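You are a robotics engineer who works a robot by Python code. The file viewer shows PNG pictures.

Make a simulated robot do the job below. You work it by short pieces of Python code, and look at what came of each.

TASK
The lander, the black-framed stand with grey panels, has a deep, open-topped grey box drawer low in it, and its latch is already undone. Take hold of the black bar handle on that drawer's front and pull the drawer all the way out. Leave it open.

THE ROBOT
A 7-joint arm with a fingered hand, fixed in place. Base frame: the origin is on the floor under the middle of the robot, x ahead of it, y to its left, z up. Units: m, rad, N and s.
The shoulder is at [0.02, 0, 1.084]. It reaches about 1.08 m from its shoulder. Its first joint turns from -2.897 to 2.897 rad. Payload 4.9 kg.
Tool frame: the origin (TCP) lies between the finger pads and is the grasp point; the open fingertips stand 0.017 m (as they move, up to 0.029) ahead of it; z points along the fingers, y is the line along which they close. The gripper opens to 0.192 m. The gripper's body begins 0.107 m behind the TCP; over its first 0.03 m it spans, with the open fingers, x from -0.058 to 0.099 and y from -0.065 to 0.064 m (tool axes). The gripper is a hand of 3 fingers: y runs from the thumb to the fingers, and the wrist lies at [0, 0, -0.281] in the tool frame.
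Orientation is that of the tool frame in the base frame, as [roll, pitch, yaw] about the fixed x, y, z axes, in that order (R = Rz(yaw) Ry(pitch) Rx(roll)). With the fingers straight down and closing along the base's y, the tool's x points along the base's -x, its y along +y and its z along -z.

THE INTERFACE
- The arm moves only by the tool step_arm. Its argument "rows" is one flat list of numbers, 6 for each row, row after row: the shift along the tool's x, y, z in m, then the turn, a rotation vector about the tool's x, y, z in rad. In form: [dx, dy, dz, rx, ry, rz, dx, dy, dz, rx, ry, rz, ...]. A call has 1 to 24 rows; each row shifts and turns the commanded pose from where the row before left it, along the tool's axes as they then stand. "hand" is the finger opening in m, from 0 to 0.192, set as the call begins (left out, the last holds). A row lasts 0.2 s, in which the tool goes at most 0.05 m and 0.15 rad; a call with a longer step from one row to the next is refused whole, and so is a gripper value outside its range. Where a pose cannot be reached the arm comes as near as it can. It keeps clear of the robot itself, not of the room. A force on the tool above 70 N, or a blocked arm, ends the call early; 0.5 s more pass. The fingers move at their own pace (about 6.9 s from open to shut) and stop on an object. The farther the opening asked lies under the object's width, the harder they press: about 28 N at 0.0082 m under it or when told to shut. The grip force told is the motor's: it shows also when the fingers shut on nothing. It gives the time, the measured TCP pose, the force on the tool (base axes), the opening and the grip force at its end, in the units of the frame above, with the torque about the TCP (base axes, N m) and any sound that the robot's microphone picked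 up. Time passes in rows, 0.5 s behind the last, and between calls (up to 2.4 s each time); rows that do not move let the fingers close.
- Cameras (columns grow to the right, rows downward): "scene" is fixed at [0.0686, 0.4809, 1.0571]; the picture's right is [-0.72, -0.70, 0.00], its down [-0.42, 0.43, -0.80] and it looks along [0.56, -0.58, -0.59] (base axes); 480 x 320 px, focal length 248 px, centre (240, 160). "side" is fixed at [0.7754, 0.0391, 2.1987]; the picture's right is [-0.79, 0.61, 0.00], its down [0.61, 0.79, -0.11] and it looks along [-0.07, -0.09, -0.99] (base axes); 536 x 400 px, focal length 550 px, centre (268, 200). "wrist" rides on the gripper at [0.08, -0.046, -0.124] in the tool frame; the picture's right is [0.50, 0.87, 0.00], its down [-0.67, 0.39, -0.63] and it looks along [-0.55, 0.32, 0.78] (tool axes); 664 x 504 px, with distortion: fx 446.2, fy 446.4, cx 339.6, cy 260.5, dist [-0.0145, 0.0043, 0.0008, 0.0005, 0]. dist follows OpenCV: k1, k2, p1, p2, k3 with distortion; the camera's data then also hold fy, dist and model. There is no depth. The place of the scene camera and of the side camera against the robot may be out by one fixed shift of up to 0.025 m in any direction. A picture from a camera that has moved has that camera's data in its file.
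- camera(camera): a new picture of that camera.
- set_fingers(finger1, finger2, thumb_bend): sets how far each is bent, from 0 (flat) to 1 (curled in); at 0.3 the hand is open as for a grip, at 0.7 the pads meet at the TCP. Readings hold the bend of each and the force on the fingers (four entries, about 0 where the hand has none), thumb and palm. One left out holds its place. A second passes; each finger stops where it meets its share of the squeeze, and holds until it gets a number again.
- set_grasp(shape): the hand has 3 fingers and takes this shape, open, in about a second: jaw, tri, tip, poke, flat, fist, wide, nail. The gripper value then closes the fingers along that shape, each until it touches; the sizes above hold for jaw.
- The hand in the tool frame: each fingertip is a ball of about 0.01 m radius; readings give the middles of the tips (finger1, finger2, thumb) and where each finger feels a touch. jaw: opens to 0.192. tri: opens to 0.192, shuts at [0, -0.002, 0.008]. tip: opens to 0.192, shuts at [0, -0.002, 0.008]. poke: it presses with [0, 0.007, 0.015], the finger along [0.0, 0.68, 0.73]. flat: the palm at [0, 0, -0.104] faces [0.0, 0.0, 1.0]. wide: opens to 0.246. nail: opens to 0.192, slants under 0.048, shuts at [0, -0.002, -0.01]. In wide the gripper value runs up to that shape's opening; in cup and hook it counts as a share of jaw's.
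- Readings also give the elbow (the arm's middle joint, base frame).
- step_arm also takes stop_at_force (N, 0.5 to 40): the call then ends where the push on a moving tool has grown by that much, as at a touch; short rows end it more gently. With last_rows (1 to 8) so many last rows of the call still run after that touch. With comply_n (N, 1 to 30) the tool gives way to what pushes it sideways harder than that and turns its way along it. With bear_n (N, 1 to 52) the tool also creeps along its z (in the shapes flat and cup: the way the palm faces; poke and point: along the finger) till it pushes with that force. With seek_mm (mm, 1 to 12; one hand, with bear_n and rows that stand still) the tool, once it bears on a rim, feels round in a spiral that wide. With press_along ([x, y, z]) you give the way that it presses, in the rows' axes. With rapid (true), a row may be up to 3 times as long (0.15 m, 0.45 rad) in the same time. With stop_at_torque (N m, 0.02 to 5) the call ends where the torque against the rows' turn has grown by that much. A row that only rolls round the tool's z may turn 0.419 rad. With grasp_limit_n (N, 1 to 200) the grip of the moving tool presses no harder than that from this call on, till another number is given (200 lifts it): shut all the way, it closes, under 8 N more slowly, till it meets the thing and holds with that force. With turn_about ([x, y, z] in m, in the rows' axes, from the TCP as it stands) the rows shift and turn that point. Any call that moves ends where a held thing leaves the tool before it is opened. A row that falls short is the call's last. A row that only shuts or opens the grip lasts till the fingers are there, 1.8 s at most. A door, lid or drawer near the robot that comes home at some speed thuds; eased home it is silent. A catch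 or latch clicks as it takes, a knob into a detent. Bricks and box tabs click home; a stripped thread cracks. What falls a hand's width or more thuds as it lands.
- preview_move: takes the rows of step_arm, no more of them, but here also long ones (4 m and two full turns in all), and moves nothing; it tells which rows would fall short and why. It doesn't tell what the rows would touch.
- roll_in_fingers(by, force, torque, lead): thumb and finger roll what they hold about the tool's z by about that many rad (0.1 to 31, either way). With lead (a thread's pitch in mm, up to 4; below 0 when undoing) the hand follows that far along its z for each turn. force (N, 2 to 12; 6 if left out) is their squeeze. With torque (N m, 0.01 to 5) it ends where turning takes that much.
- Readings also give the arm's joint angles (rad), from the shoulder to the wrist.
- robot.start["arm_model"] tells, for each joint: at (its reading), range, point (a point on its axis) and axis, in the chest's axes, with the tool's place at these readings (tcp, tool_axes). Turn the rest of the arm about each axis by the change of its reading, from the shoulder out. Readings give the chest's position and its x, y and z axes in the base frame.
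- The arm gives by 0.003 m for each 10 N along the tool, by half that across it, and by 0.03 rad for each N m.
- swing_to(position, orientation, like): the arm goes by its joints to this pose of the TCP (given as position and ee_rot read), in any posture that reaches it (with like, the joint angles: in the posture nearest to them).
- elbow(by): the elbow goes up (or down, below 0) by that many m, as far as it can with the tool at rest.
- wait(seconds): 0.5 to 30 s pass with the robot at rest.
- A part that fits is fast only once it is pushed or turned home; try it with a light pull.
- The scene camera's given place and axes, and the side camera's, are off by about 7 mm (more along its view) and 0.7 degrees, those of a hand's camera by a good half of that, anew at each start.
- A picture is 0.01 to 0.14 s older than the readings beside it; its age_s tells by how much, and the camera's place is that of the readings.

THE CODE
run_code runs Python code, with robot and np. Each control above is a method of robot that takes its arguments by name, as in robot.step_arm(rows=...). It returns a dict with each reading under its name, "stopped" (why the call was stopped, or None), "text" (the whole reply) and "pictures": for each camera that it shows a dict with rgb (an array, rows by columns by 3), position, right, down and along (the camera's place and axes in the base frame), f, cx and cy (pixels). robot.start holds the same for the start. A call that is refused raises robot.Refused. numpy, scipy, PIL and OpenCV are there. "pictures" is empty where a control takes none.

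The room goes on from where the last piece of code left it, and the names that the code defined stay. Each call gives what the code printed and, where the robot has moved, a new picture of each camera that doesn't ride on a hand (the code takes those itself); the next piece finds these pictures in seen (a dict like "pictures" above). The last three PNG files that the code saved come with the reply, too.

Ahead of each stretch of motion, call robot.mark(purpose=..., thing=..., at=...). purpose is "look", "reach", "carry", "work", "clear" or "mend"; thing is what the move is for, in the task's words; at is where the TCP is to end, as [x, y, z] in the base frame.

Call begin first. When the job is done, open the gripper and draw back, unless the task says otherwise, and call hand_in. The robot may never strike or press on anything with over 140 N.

Request:
begin()

```text
The code runs in /workdir/runs/start0.
time_s: 0.0
position: [0.4594, -0.0232, 0.8152]
ee_rot: [3.141, 0.001, -3.14]
wrist_force: [0.4, 0.4, -1.0]
wrist_torque: [0.03, -0.02, -0.02]
opening: 0.1919
grip_force: 0.0
shape: jaw
bend: [0.3, 0.3, 0.3]
finger forces: [0.0, 0.0, 0.0, 0.1, 0.0, 0.0]
fingertips: [[0.0915, 0.0528, 0.0077], [-0.0918, 0.0529, 0.0079], [-0.0002, -0.106, 0.0078]]
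joint angles: [-0.105, 0.119, 0.374, 1.981, 0.0, 0.668, -1.466]
elbow: [0.1621, 0.0162, 1.4039]
chest position: [-0.0014, 0.0008, 1.0835]
chest axes: [[1.0, 0.0, -0.0001], [0.0, 1.0, 0.0], [0.0001, 0.0, 1.0]]
at 0 s; pictures: scene, side
```

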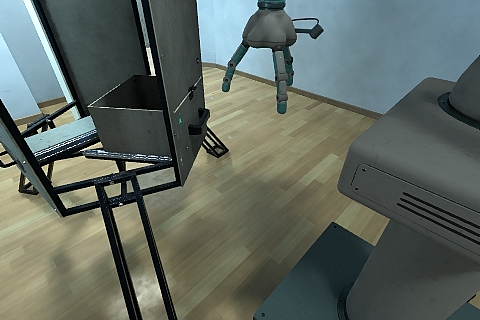

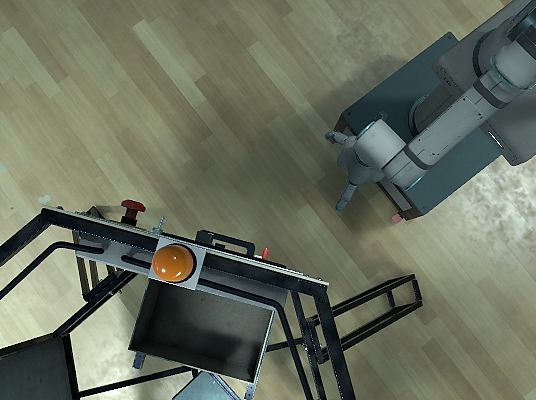

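```python
from PIL import Image
import json
print(robot.start.keys())
print(robot.start['arm_model'])
P={}
for c in ['scene','side','wrist']:
    r=robot.camera(camera=c)
    p=r['pictures'][c]; P[c]=p
    print(c,{k:v for k,v in p.items() if k!='rgb'})
def save(p,name,box=None,s=2,gamma=1.0):
    a=np.asarray(p['rgb']).astype(np.uint8)
    if gamma!=1: a=(255*(a/255.)**gamma).astype(np.uint8)
    im=Image.fromarray(a)
    if box: im=im.crop(box)
    im=im.resize((int(im.width*s),int(im.height*s)),Image.BICUBIC)
    im.save(name)
save(P['scene'],'scene.png',s=3,gamma=.7)
save(P['side'],'side.png',s=2.5,gamma=.7)
save(P['wrist'],'wrist.png',s=1.5,gamma=.7)
```

```text
dict_keys(['stopped', 'text', 'time_s', 'position', 'ee_rot', 'wrist_force', 'wrist_torque', 'opening', 'grip_force', 'shape', 'bend', 'finger forces', 'fingertips', 'joint angles', 'elbow', 'chest position', 'chest axes', 'pictures', 'arm_model'])
{'at': [-0.10385, 0.11886, 0.3735, 1.98165, 0.0, 0.66759, -1.46695], 'range': [[-2.86234, 2.86234], [-1.46608, 2.05949], [-0.45379, 1.65806], [0.03491, 2.56563], [-2.86234, 2.86234], [-2.00713, 2.00713], [-3.00197, 3.00197]], 'point': [[0.02, 0.0, -0.1732], [0.0199, 0.0, 0.0002], [0.0413, 0.0022, 0.1798], [0.161, 0.0147, 0.3205], [0.275, 0.0265, 0.2392], [0.4584, -0.0229, 0.0142], [0.4584, -0.0229, -0.0558]], 'axis': [[0.0001, 0.0, -1.0], [-0.1037, 0.9946, 0.0], [-0.1037, 0.9946, 0.0], [-0.1037, 0.9946, 0.0], [0.6158, 0.0642, -0.7853], [-0.1037, 0.9946, 0.0], [0.0, 0.0, -1.0]], 'slides': [False, False, False, False, False, False, False], 'tcp': [0.4584, -0.0229, -0.2669], 'tool_axes': [[-1.0, -0.0001, 0.0], [-0.0001, 1.0, 0.0], [0.0, 0.0, -1.0]]}
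scene {'position': array([0.0686, 0.4809, 1.0571]), 'right': array([-0.7159, -0.6982,  0.    ]), 'down': array([-0.4154,  0.426 , -0.8037]), 'along': array([ 0.5612, -0.5754, -0.595 ]), 'f': 248.2, 'cx': 240.0, 'cy': 160.0, 'age_s': 0.104}
side {'position': array([0.7754, 0.0391, 2.1987]), 'right': array([-0.7921,  0.6104,  0.    ]), 'down': array([ 0.6064,  0.7869, -0.1144]), 'along': array([-0.0698, -0.0906, -0.9934]), 'f': 549.5, 'cx': 268.0, 'cy': 200.0, 'age_s': 0.086}
wrist {'position': array([ 0.3783, -0.0691,  0.94  ]), 'right': array([-5.008e-01,  8.656e-01, -3.000e-04]), 'down': array([0.6708, 0.3883, 0.6319]), 'along': array([ 0.5471,  0.3163, -0.775 ]), 'f': 446.2, 'cx': 339.6, 'cy': 260.5, 'fy': 446.4, 'dist': array([-0.0145,  0.0043,  0.0008,  0.0005,  0.    ]), 'model': 'radial', 'age_s': 0.027}
at 0 s; pictures: scene.png, side.png, wrist.png
```

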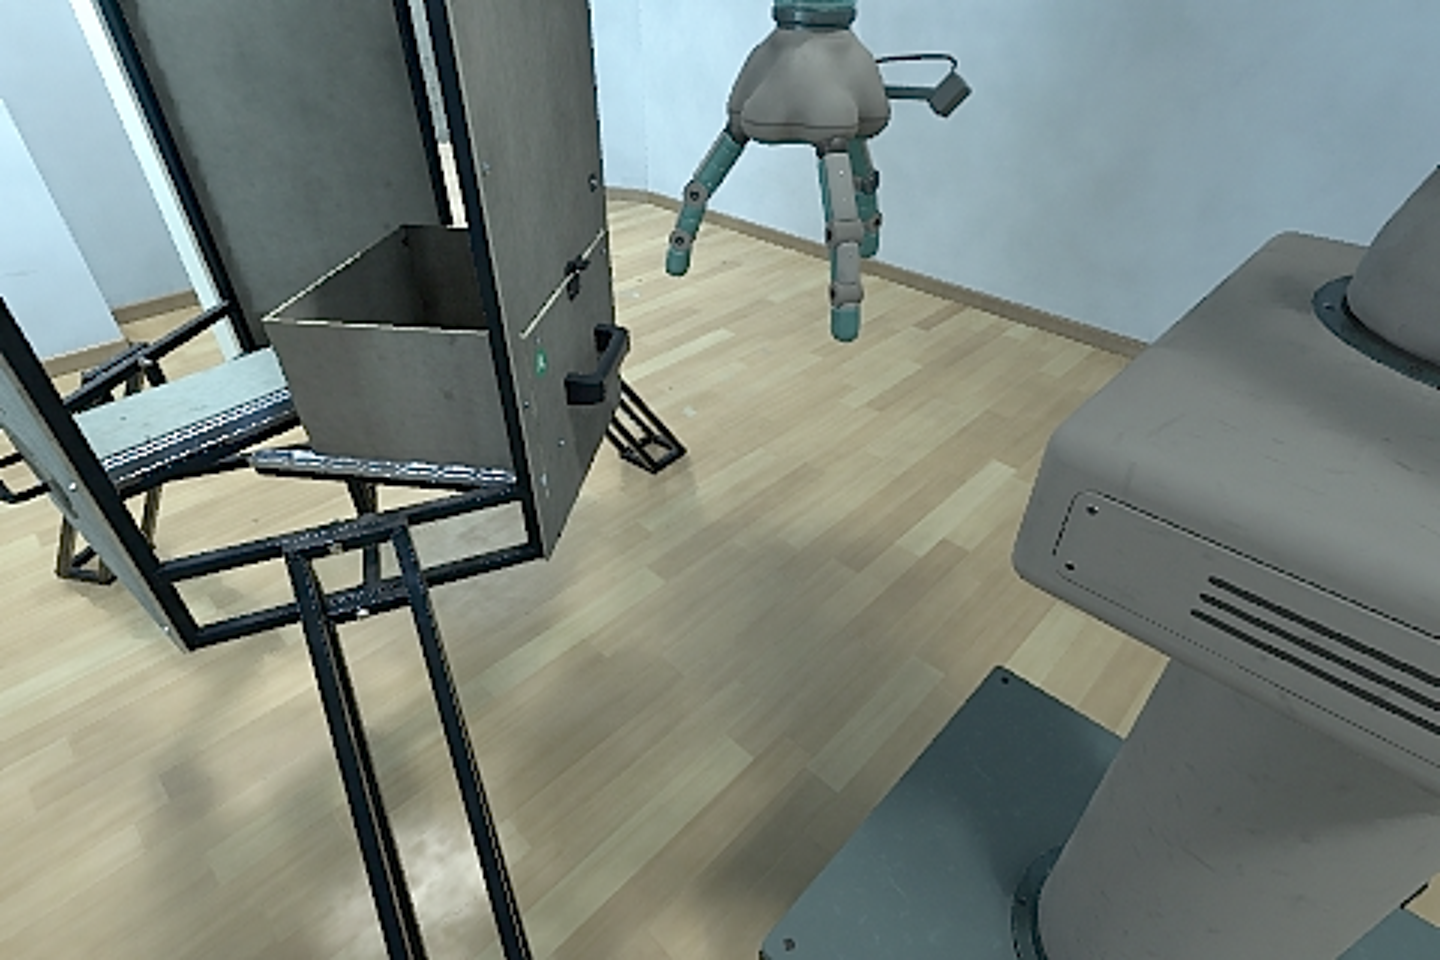

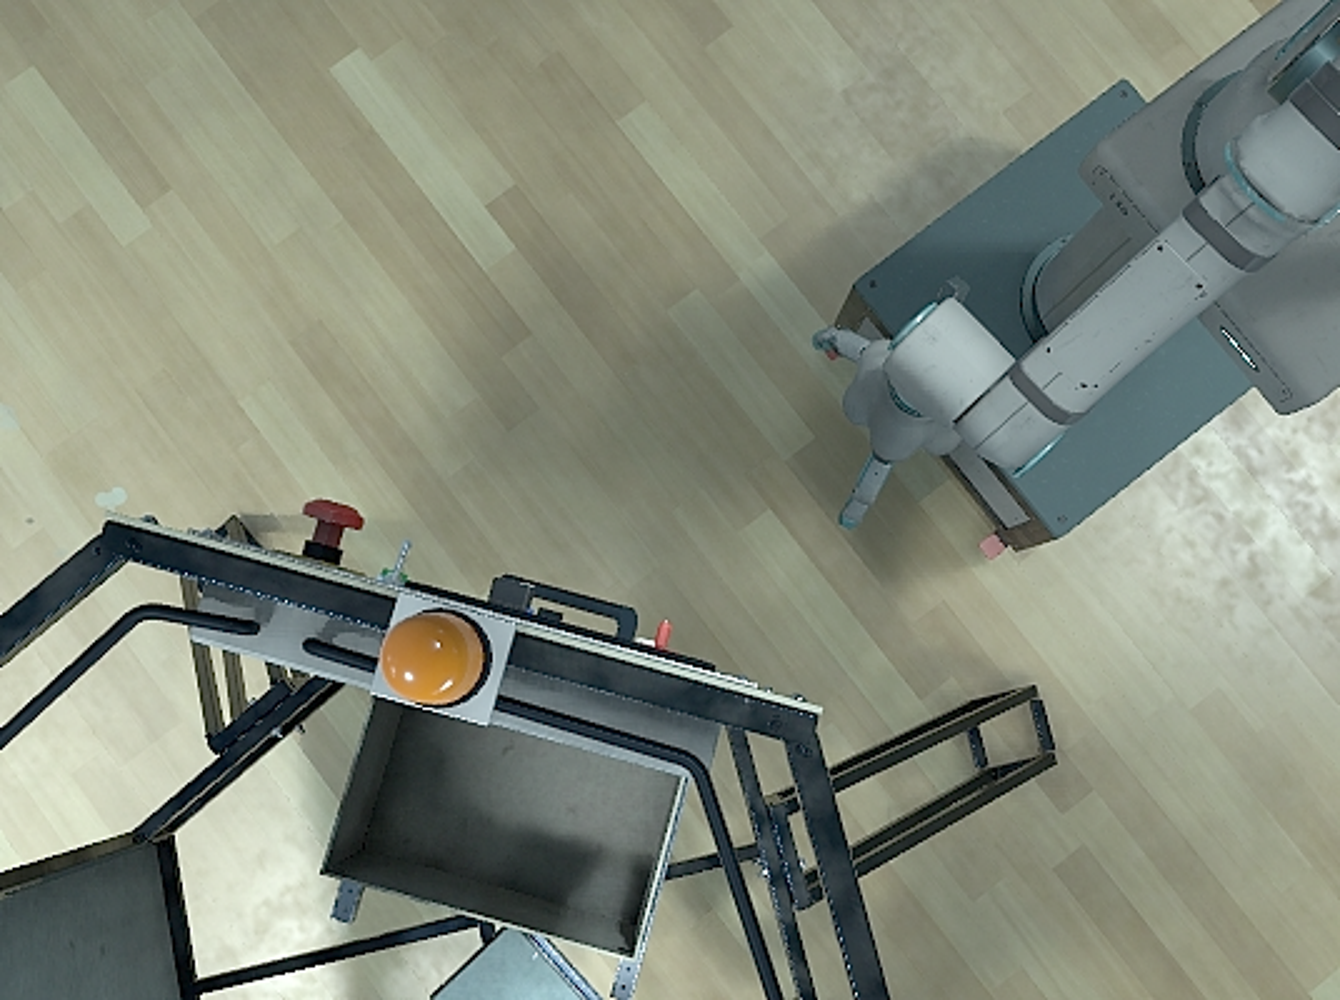

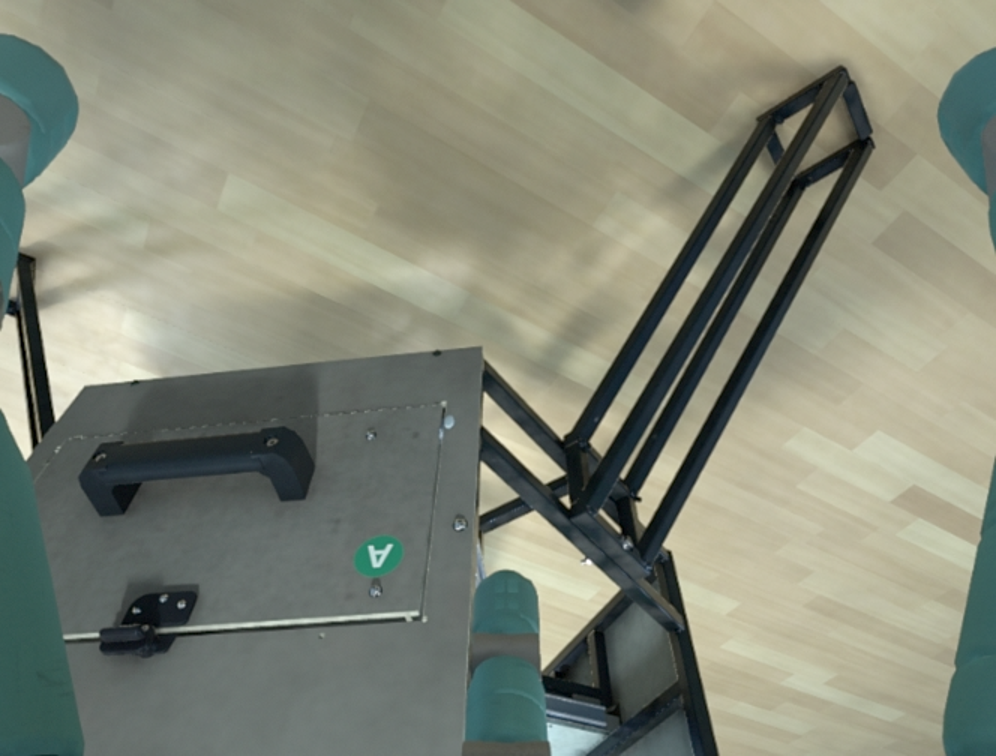

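```python
def avg(c,n=6):
    ps=[robot.camera(camera=c)['pictures'][c] for _ in range(n)]
    p=dict(ps[0]); p['rgb']=np.mean([q['rgb'].astype(float) for q in ps],0)
    return p
for c in P: P[c]=avg(c)
save(P['scene'],'scene.png',box=(160,70,240,150),s=12,gamma=.55)
save(P['side'],'side.png',box=(180,215,290,285),s=10,gamma=.55)
save(P['wrist'],'wrist.png',box=(20,240,330,460),s=4,gamma=.55)
```

```text
at 0 s; pictures: scene.png, side.png, wrist.png
```

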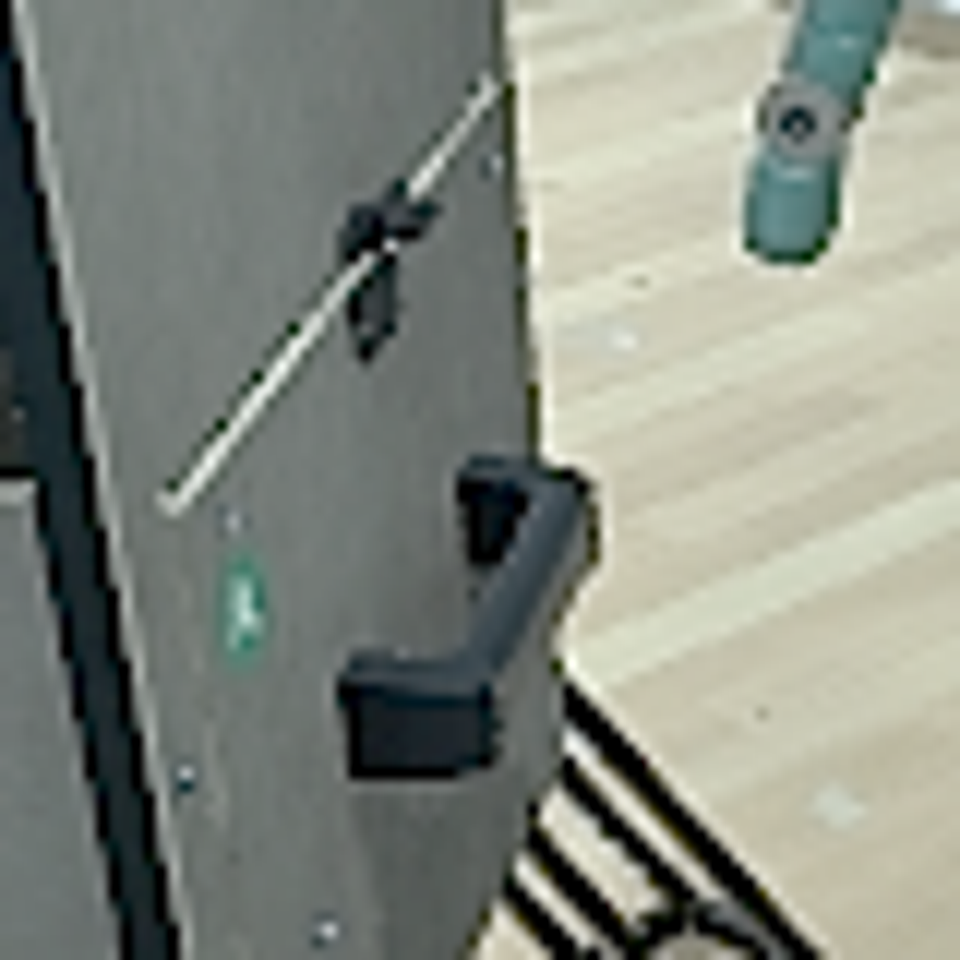

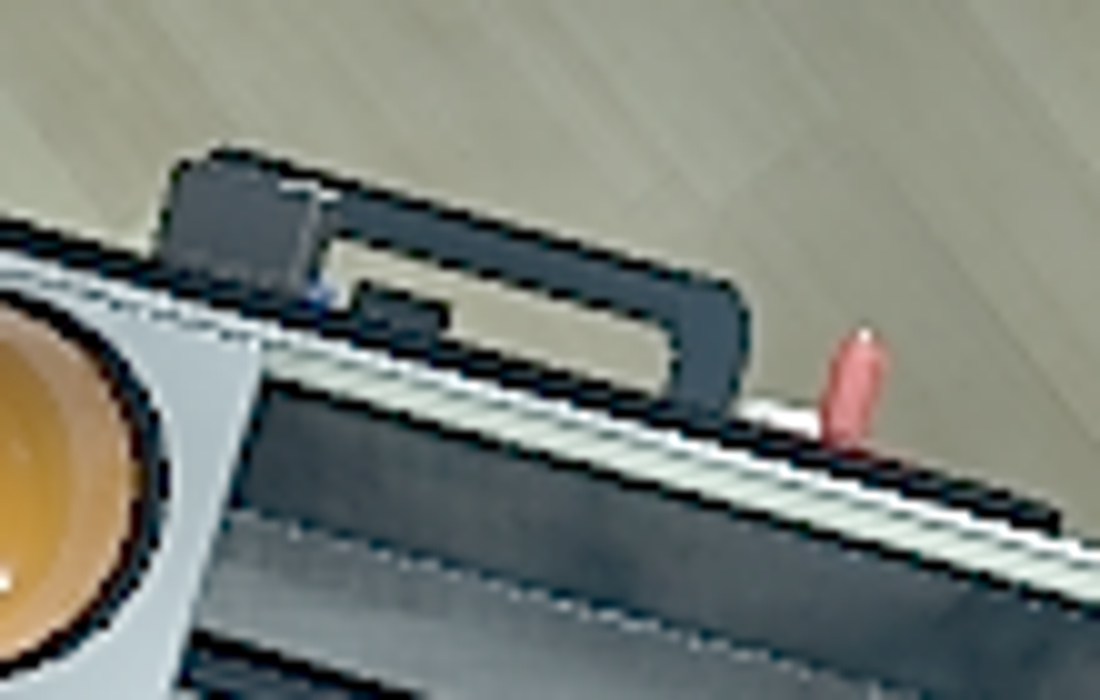

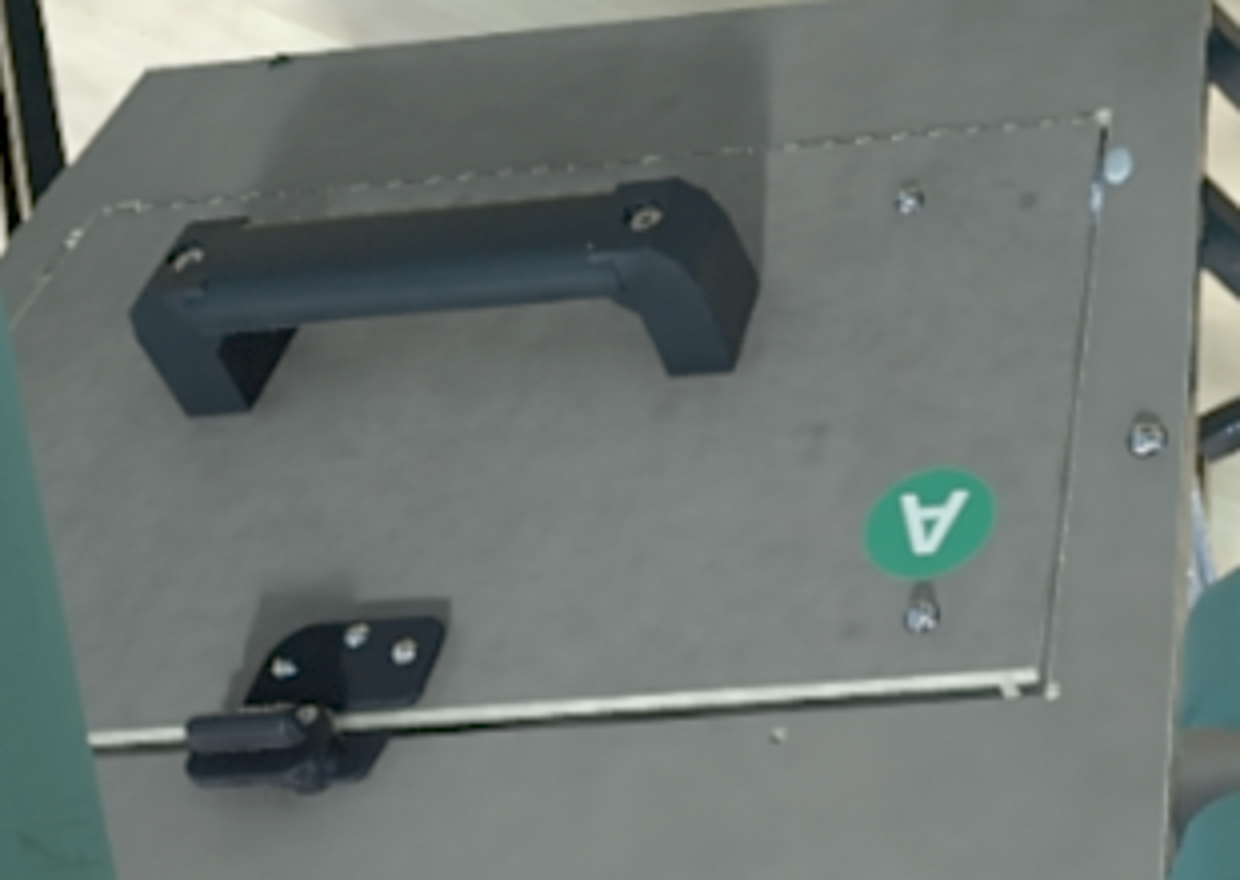

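```python
import cv2
from scipy.spatial.transform import Rotation as Rot
np.set_printoptions(precision=4,suppress=True)
def ray(p,u,v):
    if 'dist' in p:
        K=np.array([[p['f'],0,p['cx']],[0,p['fy'],p['cy']],[0,0,1]])
        x,y=cv2.undistortPoints(np.array([[[u,v]]],float),K,np.array(p['dist']))[0,0]
    else: x,y=(u-p['cx'])/p['f'],(v-p['cy'])/p['f']
    d=x*np.array(p['right'])+y*np.array(p['down'])+np.array(p['along'])
    return np.array(p['position']),d/np.linalg.norm(d)
def proj(p,X):
    d=np.array(X)-p['position']; c=np.array([d@p['right'],d@p['down'],d@p['along']])
    if 'dist' in p:
        K=np.array([[p['f'],0,p['cx']],[0,p['fy'],p['cy']],[0,0,1]])
        return cv2.projectPoints(c[None],np.zeros(3),np.zeros(3),K,np.array(p['dist']))[0][0,0]
    return np.array([p['cx']+p['f']*c[0]/c[2],p['cy']+p['f']*c[1]/c[2]])
def tri(rs):
    A=sum(np.eye(3)-np.outer(d,d) for o,d in rs); b=sum((np.eye(3)-np.outer(d,d))@o for o,d in rs)
    X=np.linalg.solve(A,b)
    return X,[round(float(np.linalg.norm(np.cross(X-o,d))),4) for o,d in rs]
sc=lambda u,v:(160+u/12,70+v/12); wr=lambda u,v:(20+u/4,240+v/4); sd=lambda u,v:(180+u/10,215+v/10)
F={'A':(sc(243,610),wr(930,522)),'s1':(sc(234,518),wr(921,616)),'s2':(sc(186,777),wr(1146,438)),'s3':(sc(326,930),wr(908,200)),
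'corner':(sc(168,505),wr(1035,675)),'post_top':(sc(340,682),wr(735,371)),'post_bot':(sc(352,778),wr(760,283)),'far_in':(sc(457,476),wr(250,410)),
'panel_bl':((548/3,558/3),(482/1.5,347/1.5))}
for k,(a,b) in F.items(): print(k,*tri([ray(P['scene'],*a),ray(P['wrist'],*b)]))
print('post side',tri([ray(P['side'],*sd(728,420)),ray(P['wrist'],*wr(735,371))]))
print('post inner side',tri([ray(P['side'],*sd(675,322)),ray(P['wrist'],*wr(637,305))]))
s=robot.start
R0=Rot.from_euler('xyz',s['ee_rot']).as_matrix()
for t in s['fingertips']:
    X=np.array(s['position'])+R0@np.array(t)
    print(X,proj(P['scene'],X)*3,proj(P['side'],X)*2.5,proj(P['wrist'],X)*1.5)
# box rear corners
print(tri([ray(P['scene'],264/3,320/3),ray(P['side'],634/2.5,957/2.5)]))
print(tri([ray(P['scene'],404/3,225/3),ray(P['side'],321/2.5,873/2.5)]))
def onz(p,u,v,z):
    o,d=ray(p,u,v); return o+d*(z-o[2])/d[2]
for p,a,b in [(P['side'],(108/2.5,516/2.5),(822/2.5,710/2.5)),(P['side'],(321/2.5,873/2.5),(634/2.5,957/2.5)),(P['wrist'],wr(90,741),wr(1035,675)),(P['wrist'],(85/1.5,386/1.5),(482/1.5,347/1.5)),(P['scene'],sc(490,88),sc(168,505))]:
    d=onz(p,*b,.7)-onz(p,*a,.7); print(np.degrees(np.arctan2(d[1],d[0])))
```

```text
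A [0.7861 0.0531 0.6328] [0.0035, 0.0035]
s1 [0.7819 0.054  0.6651] [0.0031, 0.0031]
s2 [0.7502 0.1012 0.6092] [0.0041, 0.0041]
s3 [0.8028 0.0302 0.498 ] [0.004, 0.004]
corner [0.7676 0.0825 0.6828] [0.0042, 0.0042]
post_top [ 0.829  -0.0046  0.5692] [0.0032, 0.0032]
post_bot [ 0.83   -0.005   0.5311] [0.0036, 0.0036]
far_in [ 0.9309 -0.1335  0.5663] [0.0041, 0.0041]
panel_bl [0.7465 0.1102 0.3758] [0.0055, 0.0055]
post side (array([ 0.8   , -0.0056,  0.5887]), [0.0034, 0.0034])
post inner side (array([ 0.7949, -0.0383,  0.5823]), [0.0036, 0.0036])
[0.3678 0.0295 0.8074] [850.4878 330.1583] [978.5011 406.9689] [979.0543 118.8471]
[0.5511 0.0299 0.8074] [686.53   269.4999] [838.9492 515.6005] [506.9208 597.3578]
[ 0.4598 -0.1292  0.8073] [871.0815 250.506 ] [812.5356 340.6486] [ 30.4381 119.7992]
(array([0.9998, 0.2707, 0.6944]), [0.0055, 0.0055])
(array([ 1.2119, -0.005 ,  0.6934]), [0.0033, 0.0033])
127.28872479874752
127.8089408277339
127.318060567709
126.81728109071719
127.10521320909204
at 0 s; pictures: none, as the robot has not moved
```

```python
save(P['scene'],'scene.png',box=(210,0,330,120),s=9,gamma=.7)
save(P['side'],'side.png',box=(310,110,420,220),s=9,gamma=.7)
save(P['wrist'],'wrist.png',box=(60,270,230,360),s=8,gamma=.4)
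```

```text
at 0 s; pictures: scene.png, side.png, wrist.png
```

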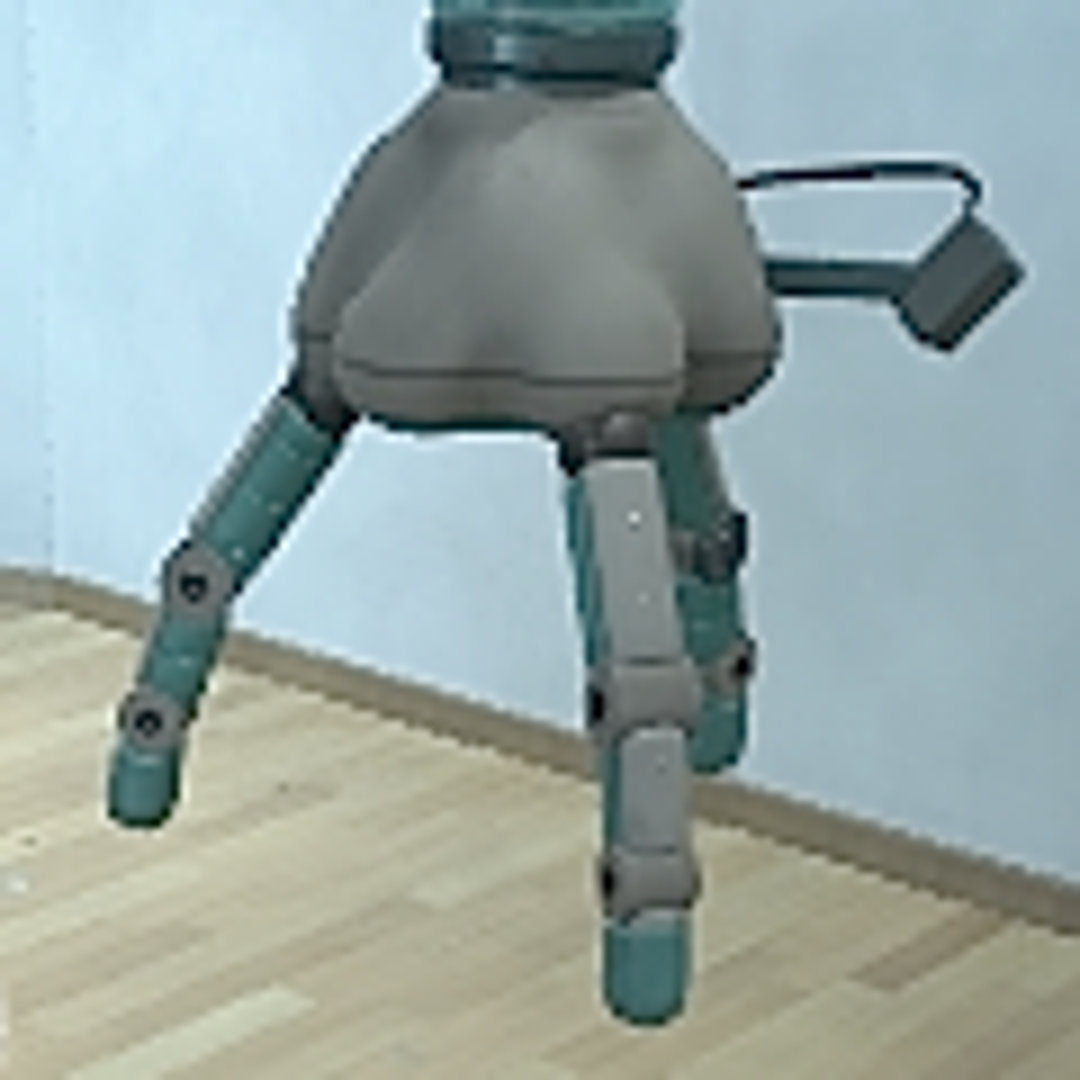

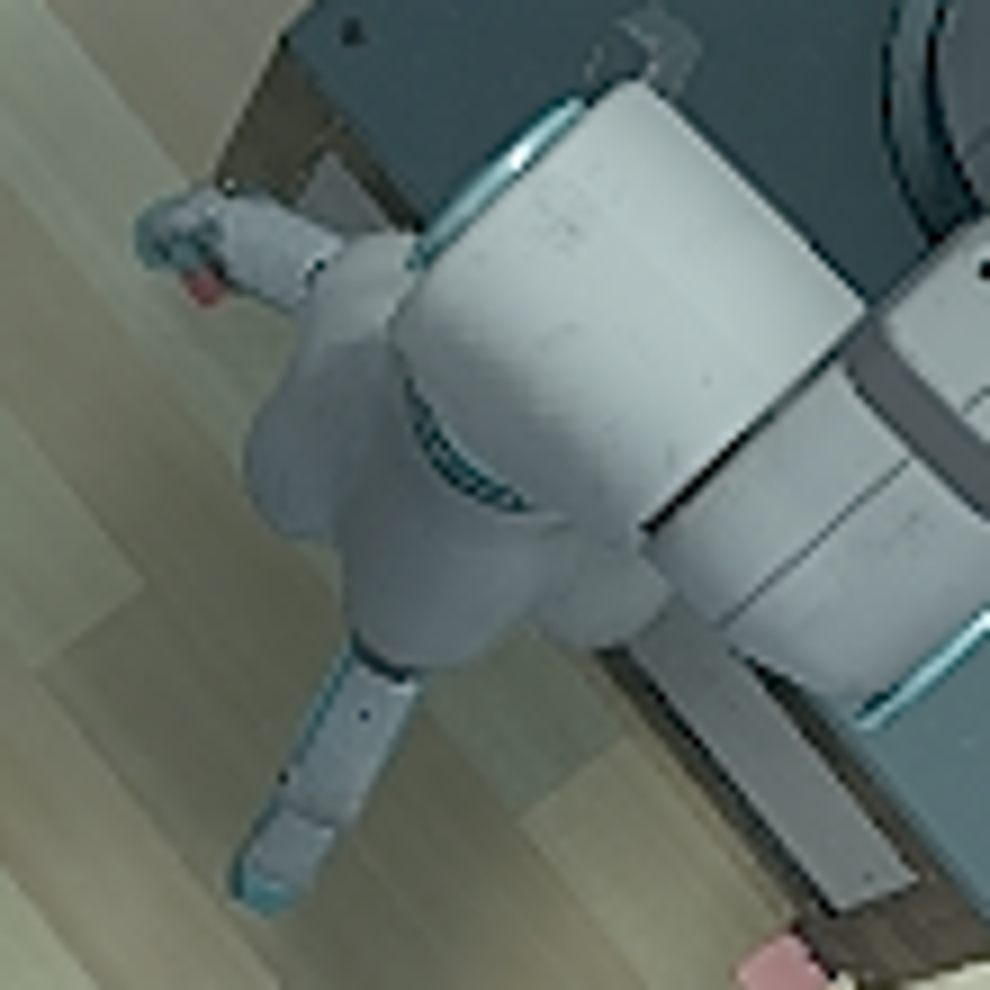

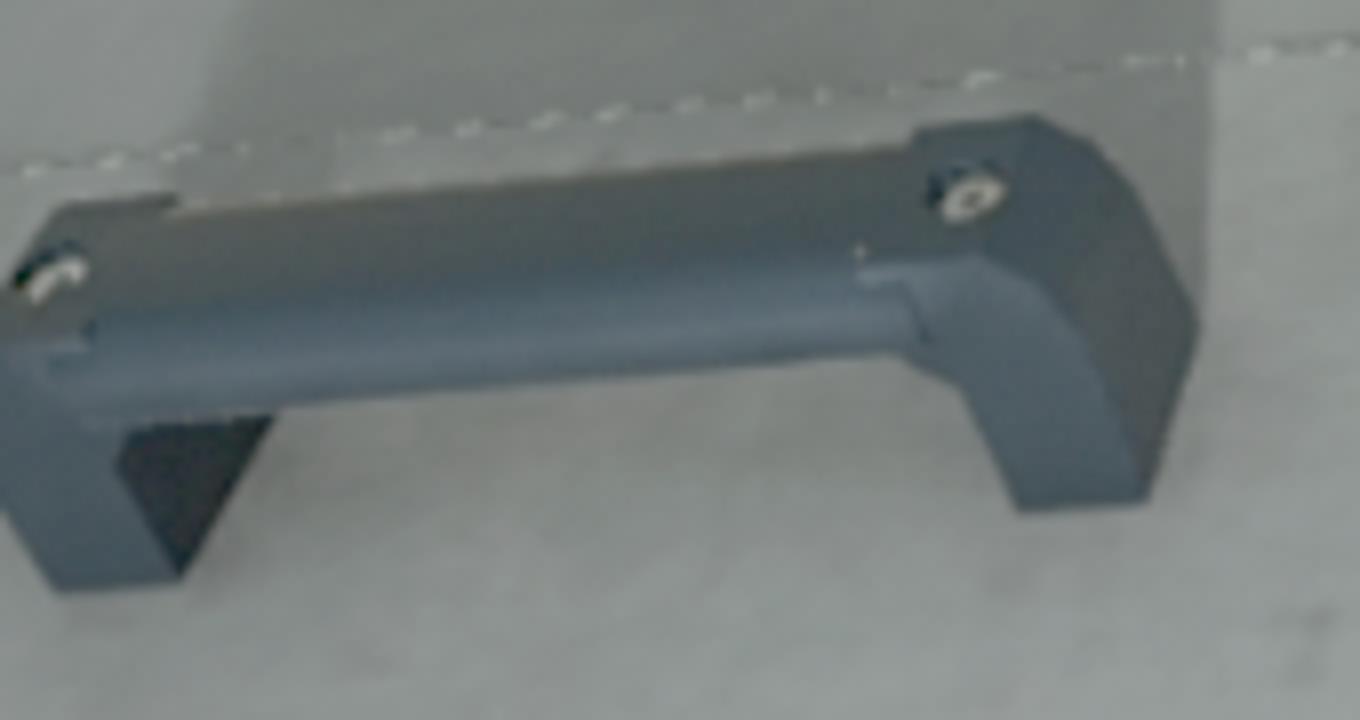

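```python
from scipy.optimize import least_squares
tips=[np.array(s['position'])+R0@np.array(t) for t in s['fingertips']]
def adj(p,dp,dr):
    q=dict(p); R=Rot.from_rotvec(dr).as_matrix()
    q['position']=p['position']+dp
    for k in ['right','down','along']: q[k]=R@p[k]
    return q
w2=lambda u,v:(60+u/8,270+v/8)
# model: lateral t (along the panel toward +y), n inward, z
names=['yaw','d','tc','zc','L','pw','ph','so','bt','At','Az','s1t','s1z','s2t','s2z','s3t','s3z','ct','cz','ct2','pt','pz','pt2','bd','bw','bz']
x0=dict(yaw=np.radians(37.3),d=.65,tc=-.59,zc=.56,L=.09,pw=.02,ph=.018,so=.055,bt=.018,At=-.43,Az=.63,s1t=-.43,s1z=.665,s2t=-.37,s2z=.61,s3t=-.46,s3z=.5,ct=-.4,cz=.68,ct2=-.78,pt=-.36,pz=.38,pt2=-.85,bd=.3,bw=.17,bz=.69)
def unpack(x):
    m=dict(zip(names,x[21:])); 
    C={'scene':adj(P['scene'],x[0:3]+x[3:6],x[6:9]),'side':adj(P['side'],x[0:3]+x[9:12],x[12:15]),'wrist':adj(P['wrist'],x[15:18],x[18:21])}
    n=np.array([np.cos(m['yaw']),np.sin(m['yaw']),0]); t=np.array([-n[1],n[0],0])
    W=lambda tt,out,z: t*tt+n*(m['d']-out)+np.array([0,0,z])
    return m,C,W,n,t
def obs(m,W):
    O=[('scene',tips[0],(210+646/9,986/9)),('scene',tips[1],(210+143/9,796/9)),('scene',tips[2],(210+713/9,742/9)),
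       ('side',tips[1],(310+268/9,110+878/9)),('side',tips[2],(310+172/9,110+235/9))]
    for k,X in [('A',W(m['At'],0,m['Az'])),('s1',W(m['s1t'],.002,m['s1z'])),('s2',W(m['s2t'],.002,m['s2z'])),('s3',W(m['s3t'],.002,m['s3z'])),('corner',W(m['ct'],-.002,m['cz'])),
        ('post_top',W(m['tc']+m['L'],0,m['zc']+m['ph'])),('post_bot',W(m['tc']+m['L'],0,m['zc']-m['ph'])),('far_in',W(m['tc']-m['L']+m['pw'],0,m['zc']+m['ph'])),('panel_bl',W(m['pt'],0,m['pz']))]:
        O+=[('scene',X,F[k][0]),('wrist',X,F[k][1])]
    O+=[('wrist',W(m['tc']-m['L'],0,m['zc']+m['ph']),w2(57,591)),('wrist',W(m['tc']+m['L']-m['pw'],0,m['zc']+m['ph']),w2(1018,513)),
        ('wrist',W(m['pt2'],0,m['pz']),wr(148,71)),('scene',W(m['ct2'],-.002,m['cz']),sc(490,88)),
        ('scene',W(m['tc']+m['bw'],-m['bd'],m['bz']),(264/3,320/3)),('side',W(m['tc']+m['bw'],-m['bd'],m['bz']),(634/2.5,957/2.5)),
        ('scene',W(m['tc']-m['bw'],-m['bd'],m['bz']),(404/3,225/3)),('side',W(m['tc']-m['bw'],-m['bd'],m['bz']),(321/2.5,873/2.5)),
        ('wrist',W(m['tc']+m['L']-m['bt'],m['so'],m['zc']+m['ph']),w2(862,266)),('wrist',W(m['tc']+m['L']-m['bt'],m['so'],m['zc']-m['ph']),w2(917,128)),
        ('wrist',W(m['tc']-m['L']+m['bt'],m['so'],m['zc']+m['ph']),w2(80,338)),('wrist',W(m['tc']-m['L']+m['bt'],m['so'],m['zc']-m['ph']),w2(178,194)),
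        ]
    return O
def res(x):
    m,C,W,n,t=unpack(x)
    r=[x[0:3]/.012,x[3:6]/.005,x[6:9]/.008,x[9:12]/.005,x[12:15]/.008,x[15:18]/.0025,x[18:21]/.004]
    for c,X,uv in obs(m,W): r.append((proj(C[c],X)-np.array(uv))/.6)
    # side: near post inner face
    X=onz(C['side'],*sd(672,360),m['zc']+m['ph']); r.append([(X@t-(m['tc']+m['L']-m['pw']))/.003])
    X=onz(C['side'],*sd(520,228),m['zc']); r.append([(X@n-(m['d']-m['so']))/.002])
    return np.concatenate(r)
sol=least_squares(res,np.r_[np.zeros(21),[x0[k] for k in names]],x_scale=.01)
m,C,W,n,t=unpack(sol.x)
cov=np.linalg.inv(sol.jac.T@sol.jac); sg=np.sqrt(np.diag(cov))[21:]
print(sol.cost,sol.x[:21].reshape(-1,3)); print({k:(round(v,4),round(e,4)) for (k,v),e in zip(m.items(),sg)}); print(np.degrees(m['yaw']))
print(np.round(sol.fun[21:],1))
print('bar back',m['d']-onz(C['side'],*sd(505,281),m['zc'])@n)
print('bar centre',W(m['tc'],m['so']-.009,m['zc']))
```

```text
25.244136815731444 [[ 0.0083 -0.0137 -0.0079]
 [ 0.0015 -0.0022 -0.0021]
 [-0.0047  0.0057 -0.0024]
 [-0.0001 -0.0002  0.0007]
 [ 0.0025  0.0012 -0.0083]
 [ 0.0007  0.0012 -0.0006]
 [ 0.0008  0.003   0.0045]]
{'yaw': (np.float64(0.6478), np.float64(0.0042)), 'd': (np.float64(0.6431), np.float64(0.0026)), 'tc': (np.float64(-0.5791), np.float64(0.0037)), 'zc': (np.float64(0.5608), np.float64(0.003)), 'L': (np.float64(0.0872), np.float64(0.0008)), 'pw': (np.float64(0.0204), np.float64(0.0007)), 'ph': (np.float64(0.0167), np.float64(0.0003)), 'so': (np.float64(0.0494), np.float64(0.0007)), 'bt': (np.float64(0.0283), np.float64(0.0006)), 'At': (np.float64(-0.4227), np.float64(0.0031)), 'Az': (np.float64(0.64), np.float64(0.0026)), 's1t': (np.float64(-0.4199), np.float64(0.003)), 's1z': (np.float64(0.671), np.float64(0.0025)), 's2t': (np.float64(-0.3643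), np.float64(0.003)), 's2z': (np.float64(0.6186), np.float64(0.0027)), 's3t': (np.float64(-0.4492), np.float64(0.0034)), 's3z': (np.float64(0.5111), np.float64(0.0035)), 'ct': (np.float64(-0.3892), np.float64(0.0029)), 'cz': (np.float64(0.688), np.float64(0.0024)), 'ct2': (np.float64(-0.7406), np.float64(0.0088)), 'pt': (np.float64(-0.355), np.float64(0.0035)), 'pz': (np.float64(0.3924), np.float64(0.0043)), 'pt2': (np.float64(-0.7766), np.float64(0.0055)), 'bd': (np.float64(0.3148), np.float64(0.0024)), 'bw': (np.float64(0.1738), np.float64(0.0014)), 'bz': (np.float64(0.6805), np.float64(0.0041))}
37.116396201194824
[ 0.2  0.  -0.3  0.1 -0.1 -0.   0.4 -0.9 -0.6  1.  -0.4 -0.2 -0.  -0.1
 -0.7 -0.3 -0.  -0.1  0.8 -0.3  0.1 -0.   0.  -0.2  0.  -0.1  0.3  0.3
 -0.   0.1 -0.8  0.2  0.5 -1.4 -0.8 -0.7  0.3  2.1  0.   0.3  1.1 -0.9
  0.9  0.6 -0.   0.1  0.8 -1.   0.7 -1.4  0.   0.3  0.   0.   0.7  0.1
 -0.4  0.6  0.2 -0.2 -0.4 -0.2 -1.9  2.6  0.5 -1.5 -1.2  2.1 -0.4 -0.9
 -1.3  1. ]
bar back 0.03107204150485443
bar centre [ 0.8301 -0.0981  0.5608]
at 0 s; pictures: none, as the robot has not moved
```

```python
bar=W(m['tc'],m['so']-.009,m['zc'])
ez=np.array([0,0,1.])
def Rg(th,n):
    z=np.cos(th)*n-np.sin(th)*ez; y=np.sin(th)*n+np.cos(th)*ez
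    return np.c_[np.cross(y,z),y,z]
def rows_of(p0,R0,poses):
    out=[]
    for p,R in poses:
        out+=list(R0.T@(p-p0))+list(Rot.from_matrix(R0.T@R).as_rotvec()); p0,R0=p,R
    return [float(v) for v in out]
def ease(N): 
    u=np.arange(1,N+1)/N; return 3*u**2-2*u**3
G=Rg(np.radians(30),n)
grasp=bar-G@np.array([0,-.009,.008])
pre=grasp-.085*G[:,2]
p0=np.array(s['position'])
rv=Rot.from_matrix(R0.T@G).as_rotvec(); print(np.linalg.norm(rv),pre,grasp)
c1=pre-.10*G[:,2]
path=[((1-u)**2*p0+2*u*(1-u)*c1+u*u*pre,R0@Rot.from_rotvec(rv*u).as_matrix()) for u in ease(19)]
rows=rows_of(p0,R0,path); a=np.array(rows).reshape(-1,6)
print(np.linalg.norm(a[:,:3],axis=1).max(),np.linalg.norm(a[:,3:],axis=1).max())
print(robot.preview_move(rows=rows_of(p0,R0,path+[(grasp+.01*n,G),(grasp-.12*n,G),(grasp-.24*n,G),(grasp-.35*n,G),(grasp-.35*n-.1*G[:,2],G)]))['text'])
```

```text
1.3670082341924104 [ 0.7694 -0.1439  0.6151] [ 0.8281 -0.0995  0.5726]
0.036301014129111 0.10782205200438717
every row is in reach
fingertips at the last pose, as now bent (base frame): [[0.45, -0.27, 0.666], [0.56, -0.415, 0.666], [0.441, -0.391, 0.528]]
at 0 s; pictures: scene, side
```

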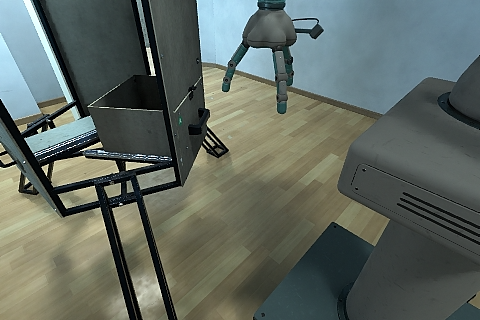

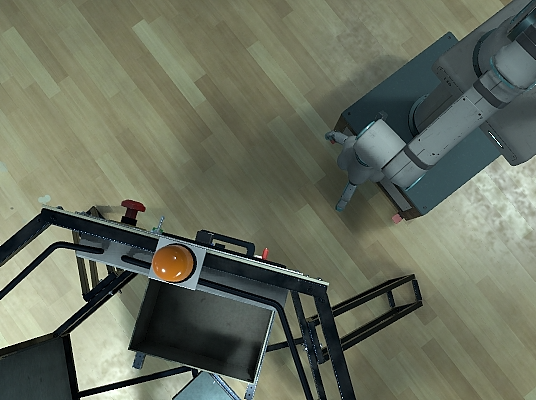

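```python
robot.mark(purpose='reach',thing='black bar handle of the drawer',at=[float(v) for v in grasp])
r=robot.step_arm(rows=rows,hand=0.08)
print(r['text'])
cmd=(pre,G)
W1=avg('wrist',4); S1=avg('scene',4); D1=avg('side',4)
def overlay(p,name,pts,s=2,gamma=.6,box=None):
    from PIL import ImageDraw
    save(p,name,box=box,s=s,gamma=gamma); im=Image.open(name); d=ImageDraw.Draw(im)
    o=np.array(box[:2]) if box else 0
    for X in pts:
        u,v=(proj(p,X)-o)*s; d.ellipse([u-2,v-2,u+2,v+2],fill='red')
    im.save(name)
pts=[W(m['tc']+a*l,o,m['zc']+b*m['ph']) for a in(-1,1) for b in (-1,1) for l,o in [(m['L'],0),(m['L']-m['pw'],0),(m['L']-m['bt'],m['so'])]]+[W(m['At'],0,m['Az']),W(m['s3t'],0,m['s3z']),W(m['s1t'],0,m['s1z'])]
overlay(W1,'wrist.png',pts)
save(S1,'scene.png',box=(160,50,320,170),s=7,gamma=.6)
```

```text
time_s: 4.1
position: [0.7685, -0.1461, 0.6174]
ee_rot: [2.1, -0.004, 2.217]
wrist_force: [-0.3, 0.6, 0.5]
wrist_torque: [-0.03, -0.01, -0.01]
opening: 0.0811
grip_force: 0.0
shape: jaw
bend: [0.54, 0.53, 0.53]
finger forces: [0.0, 0.1, 0.0, 0.1, 0.1, 0.0]
fingertips: [[0.0433, 0.0255, 0.0073], [-0.0424, 0.0257, 0.0074], [-0.0004, -0.05, 0.0066]]
joint angles: [0.473, 1.302, 0.34, 0.726, 1.464, 0.897, -2.203]
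elbow: [0.331, -0.1576, 1.0806]
joints allow a turn about the tool's z of: [5.236, -0.873]
chest position: [-0.0014, 0.0008, 1.0835]
chest axes: [[1.0, 0.0, -0.0001], [0.0, 1.0, 0.0], [0.0001, 0.0, 1.0]]
at 4 s; pictures: scene, side, wrist.png, scene.png
```

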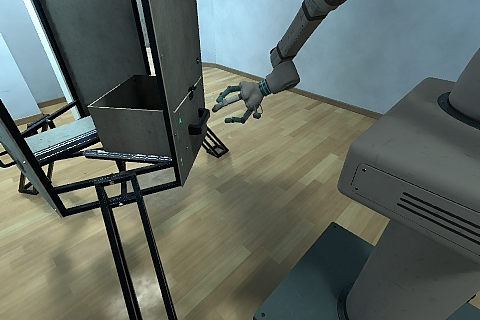

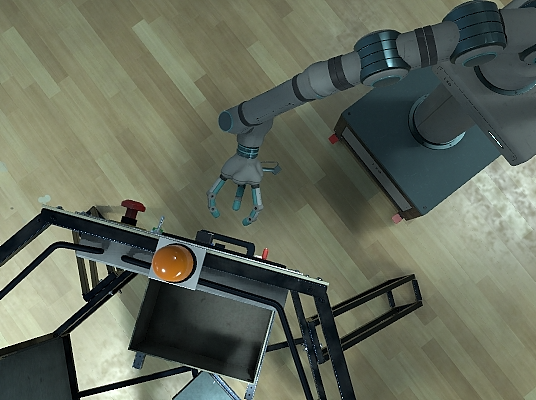

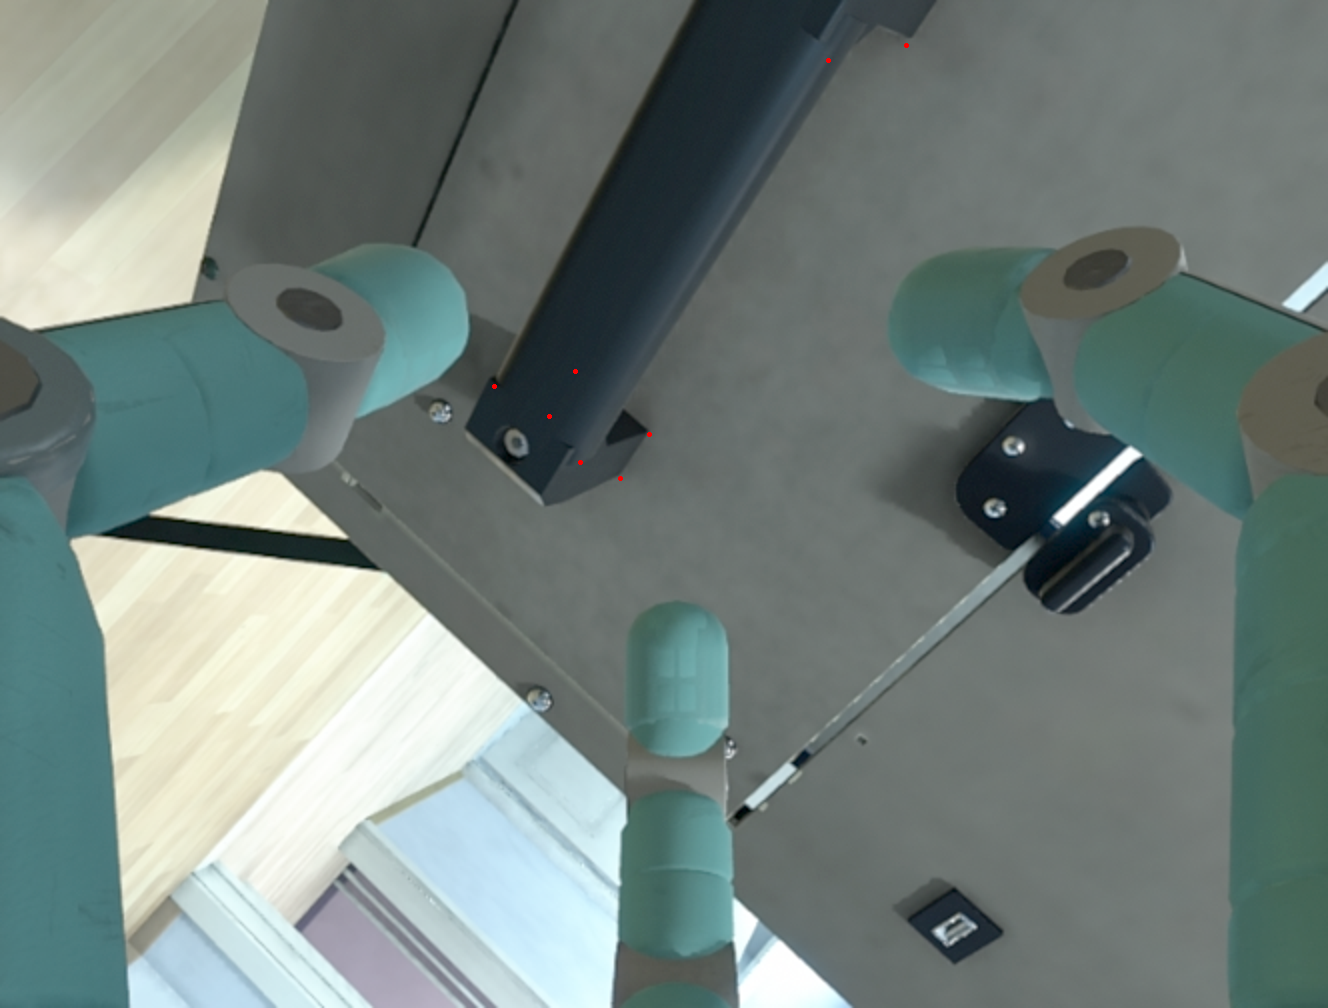

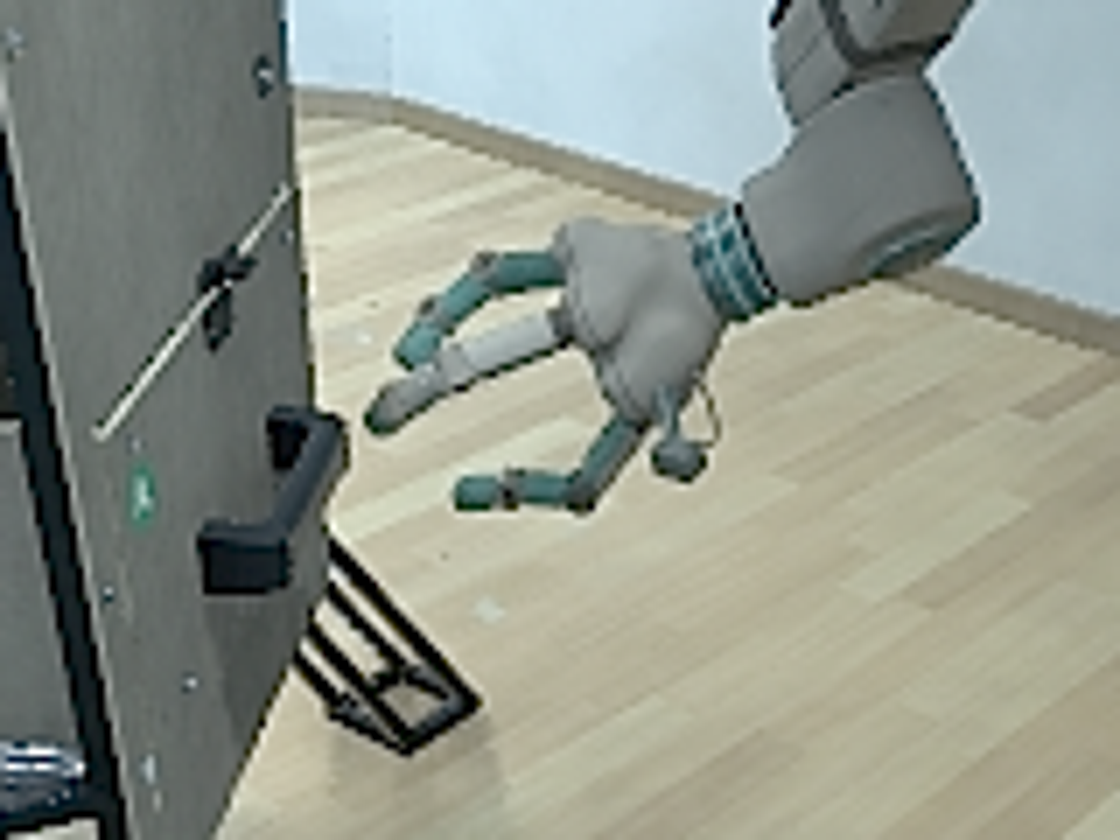

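```python
r1=robot.camera(camera='wrist'); print(r1['text']); print({k:v for k,v in W1.items() if k!='rgb'})
print('cam if at commanded',pre+G@np.array([.08,-.046,-.124]))
R1=Rot.from_euler('xyz',r['ee_rot']).as_matrix()
tips1=[np.array(r['position'])+R1@np.array(q) for q in r['fingertips']]
def res2(x):
    xx=x[:-6]; m,C,W,n,t=unpack(xx)
    T=R1@R0.T
    c=adj(W1,T@xx[15:18]+x[-6:-3],T@xx[18:21]+x[-3:])
    O=[(W(m['tc']-m['L']+m['pw'],0,m['zc']+m['ph']),(648,431)),(W(m['tc']-m['L'],0,m['zc']+m['ph']),(620,475)),(W(m['tc']+m['L']-m['pw'],0,m['zc']+m['ph']),(912,37)),
       (W(m['tc']-m['L']+m['bt'],m['so'],m['zc']-m['ph']),(492,378)),(W(m['tc']-m['L']+m['bt'],m['so'],m['zc']+m['ph']),(575,450)),(W(m['tc']+m['L']-m['bt'],m['so'],m['zc']+m['ph']),(818,40)),
       (tips1[1],(678,650))]
    rr=[res(xx),x[-6:-3]/.0012,x[-3:]/.003]+[(proj(c,X)-np.array(uv)/2)/1.2 for X,uv in O]
    for X,uv in zip(tips1,[(383,417),(412,352),(472,493)]): rr.append((proj(C['scene'],X)-(np.array(uv)/7+[160,50]))/.7)
    # line constraints: drawer top edge, panel bottom edge
    for uv,z in [((1130,456),m['cz']),((756,803),m['cz']),((268,0),m['pz']),((197,285),m['pz'])]:
        o,d=ray(c,uv[0]/2,uv[1]/2); X=o+d*(m['d']-o@n)/(d@n); rr.append([(X[2]-z)/.0015])
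    return np.concatenate(rr)
sol2=least_squares(res2,np.r_[sol.x,np.zeros(6)],x_scale=.01,loss='soft_l1')
m,C,W,n,t=unpack(sol2.x[:-6])
print(sol2.cost,{k:round(float(v),4) for k,v in m.items()},np.degrees(m['yaw'])); print(np.round(sol2.fun[-30:],1))
bar=W(m['tc'],m['so']-.009,m['zc']); print(bar)
```

```text
taken
{'position': array([ 0.6152, -0.1601,  0.6384]), 'right': array([0.0487, 0.6599, 0.7498]), 'down': array([ 0.1257, -0.7488,  0.6509]), 'along': array([ 0.9909,  0.0625, -0.1194]), 'f': 446.2, 'cx': 339.6, 'cy': 260.5, 'fy': 446.4, 'dist': array([-0.0145,  0.0043,  0.0008,  0.0005,  0.    ]), 'model': 'radial', 'age_s': 0.017}
cam if at commanded [ 0.6172 -0.1588  0.6372]
30.9116820537876 {'yaw': 0.6447, 'd': 0.6431, 'tc': -0.5746, 'zc': 0.5627, 'L': 0.0865, 'pw': 0.0204, 'ph': 0.0163, 'so': 0.0493, 'bt': 0.0285, 'At': -0.4196, 'Az': 0.6406, 's1t': -0.4167, 's1z': 0.6716, 's2t': -0.3616, 's2z': 0.6192, 's3t': -0.446, 's3z': 0.5121, 'ct': -0.3863, 'cz': 0.6886, 'ct2': -0.7347, 'pt': -0.3525, 'pz': 0.3923, 'pt2': -0.7721, 'bd': 0.3148, 'bw': 0.1732, 'bz': 0.681} 36.94085561112327
[ 0.6 -0.  -0.   0.   0.1  0.1 -0.5 -0.9 -1.1 -0.5 -1.6 -2.1 -0.8  0.
  0.9  1.6  4.9  1.   0.   0.1 -0.2 -0.1 -0.   0.4 -0.8 -0.4  0.2  0.2
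 -1.2 -0.5]
[ 0.8272 -0.097   0.5627]
at 4 s; pictures: none, as the robot has not moved
```

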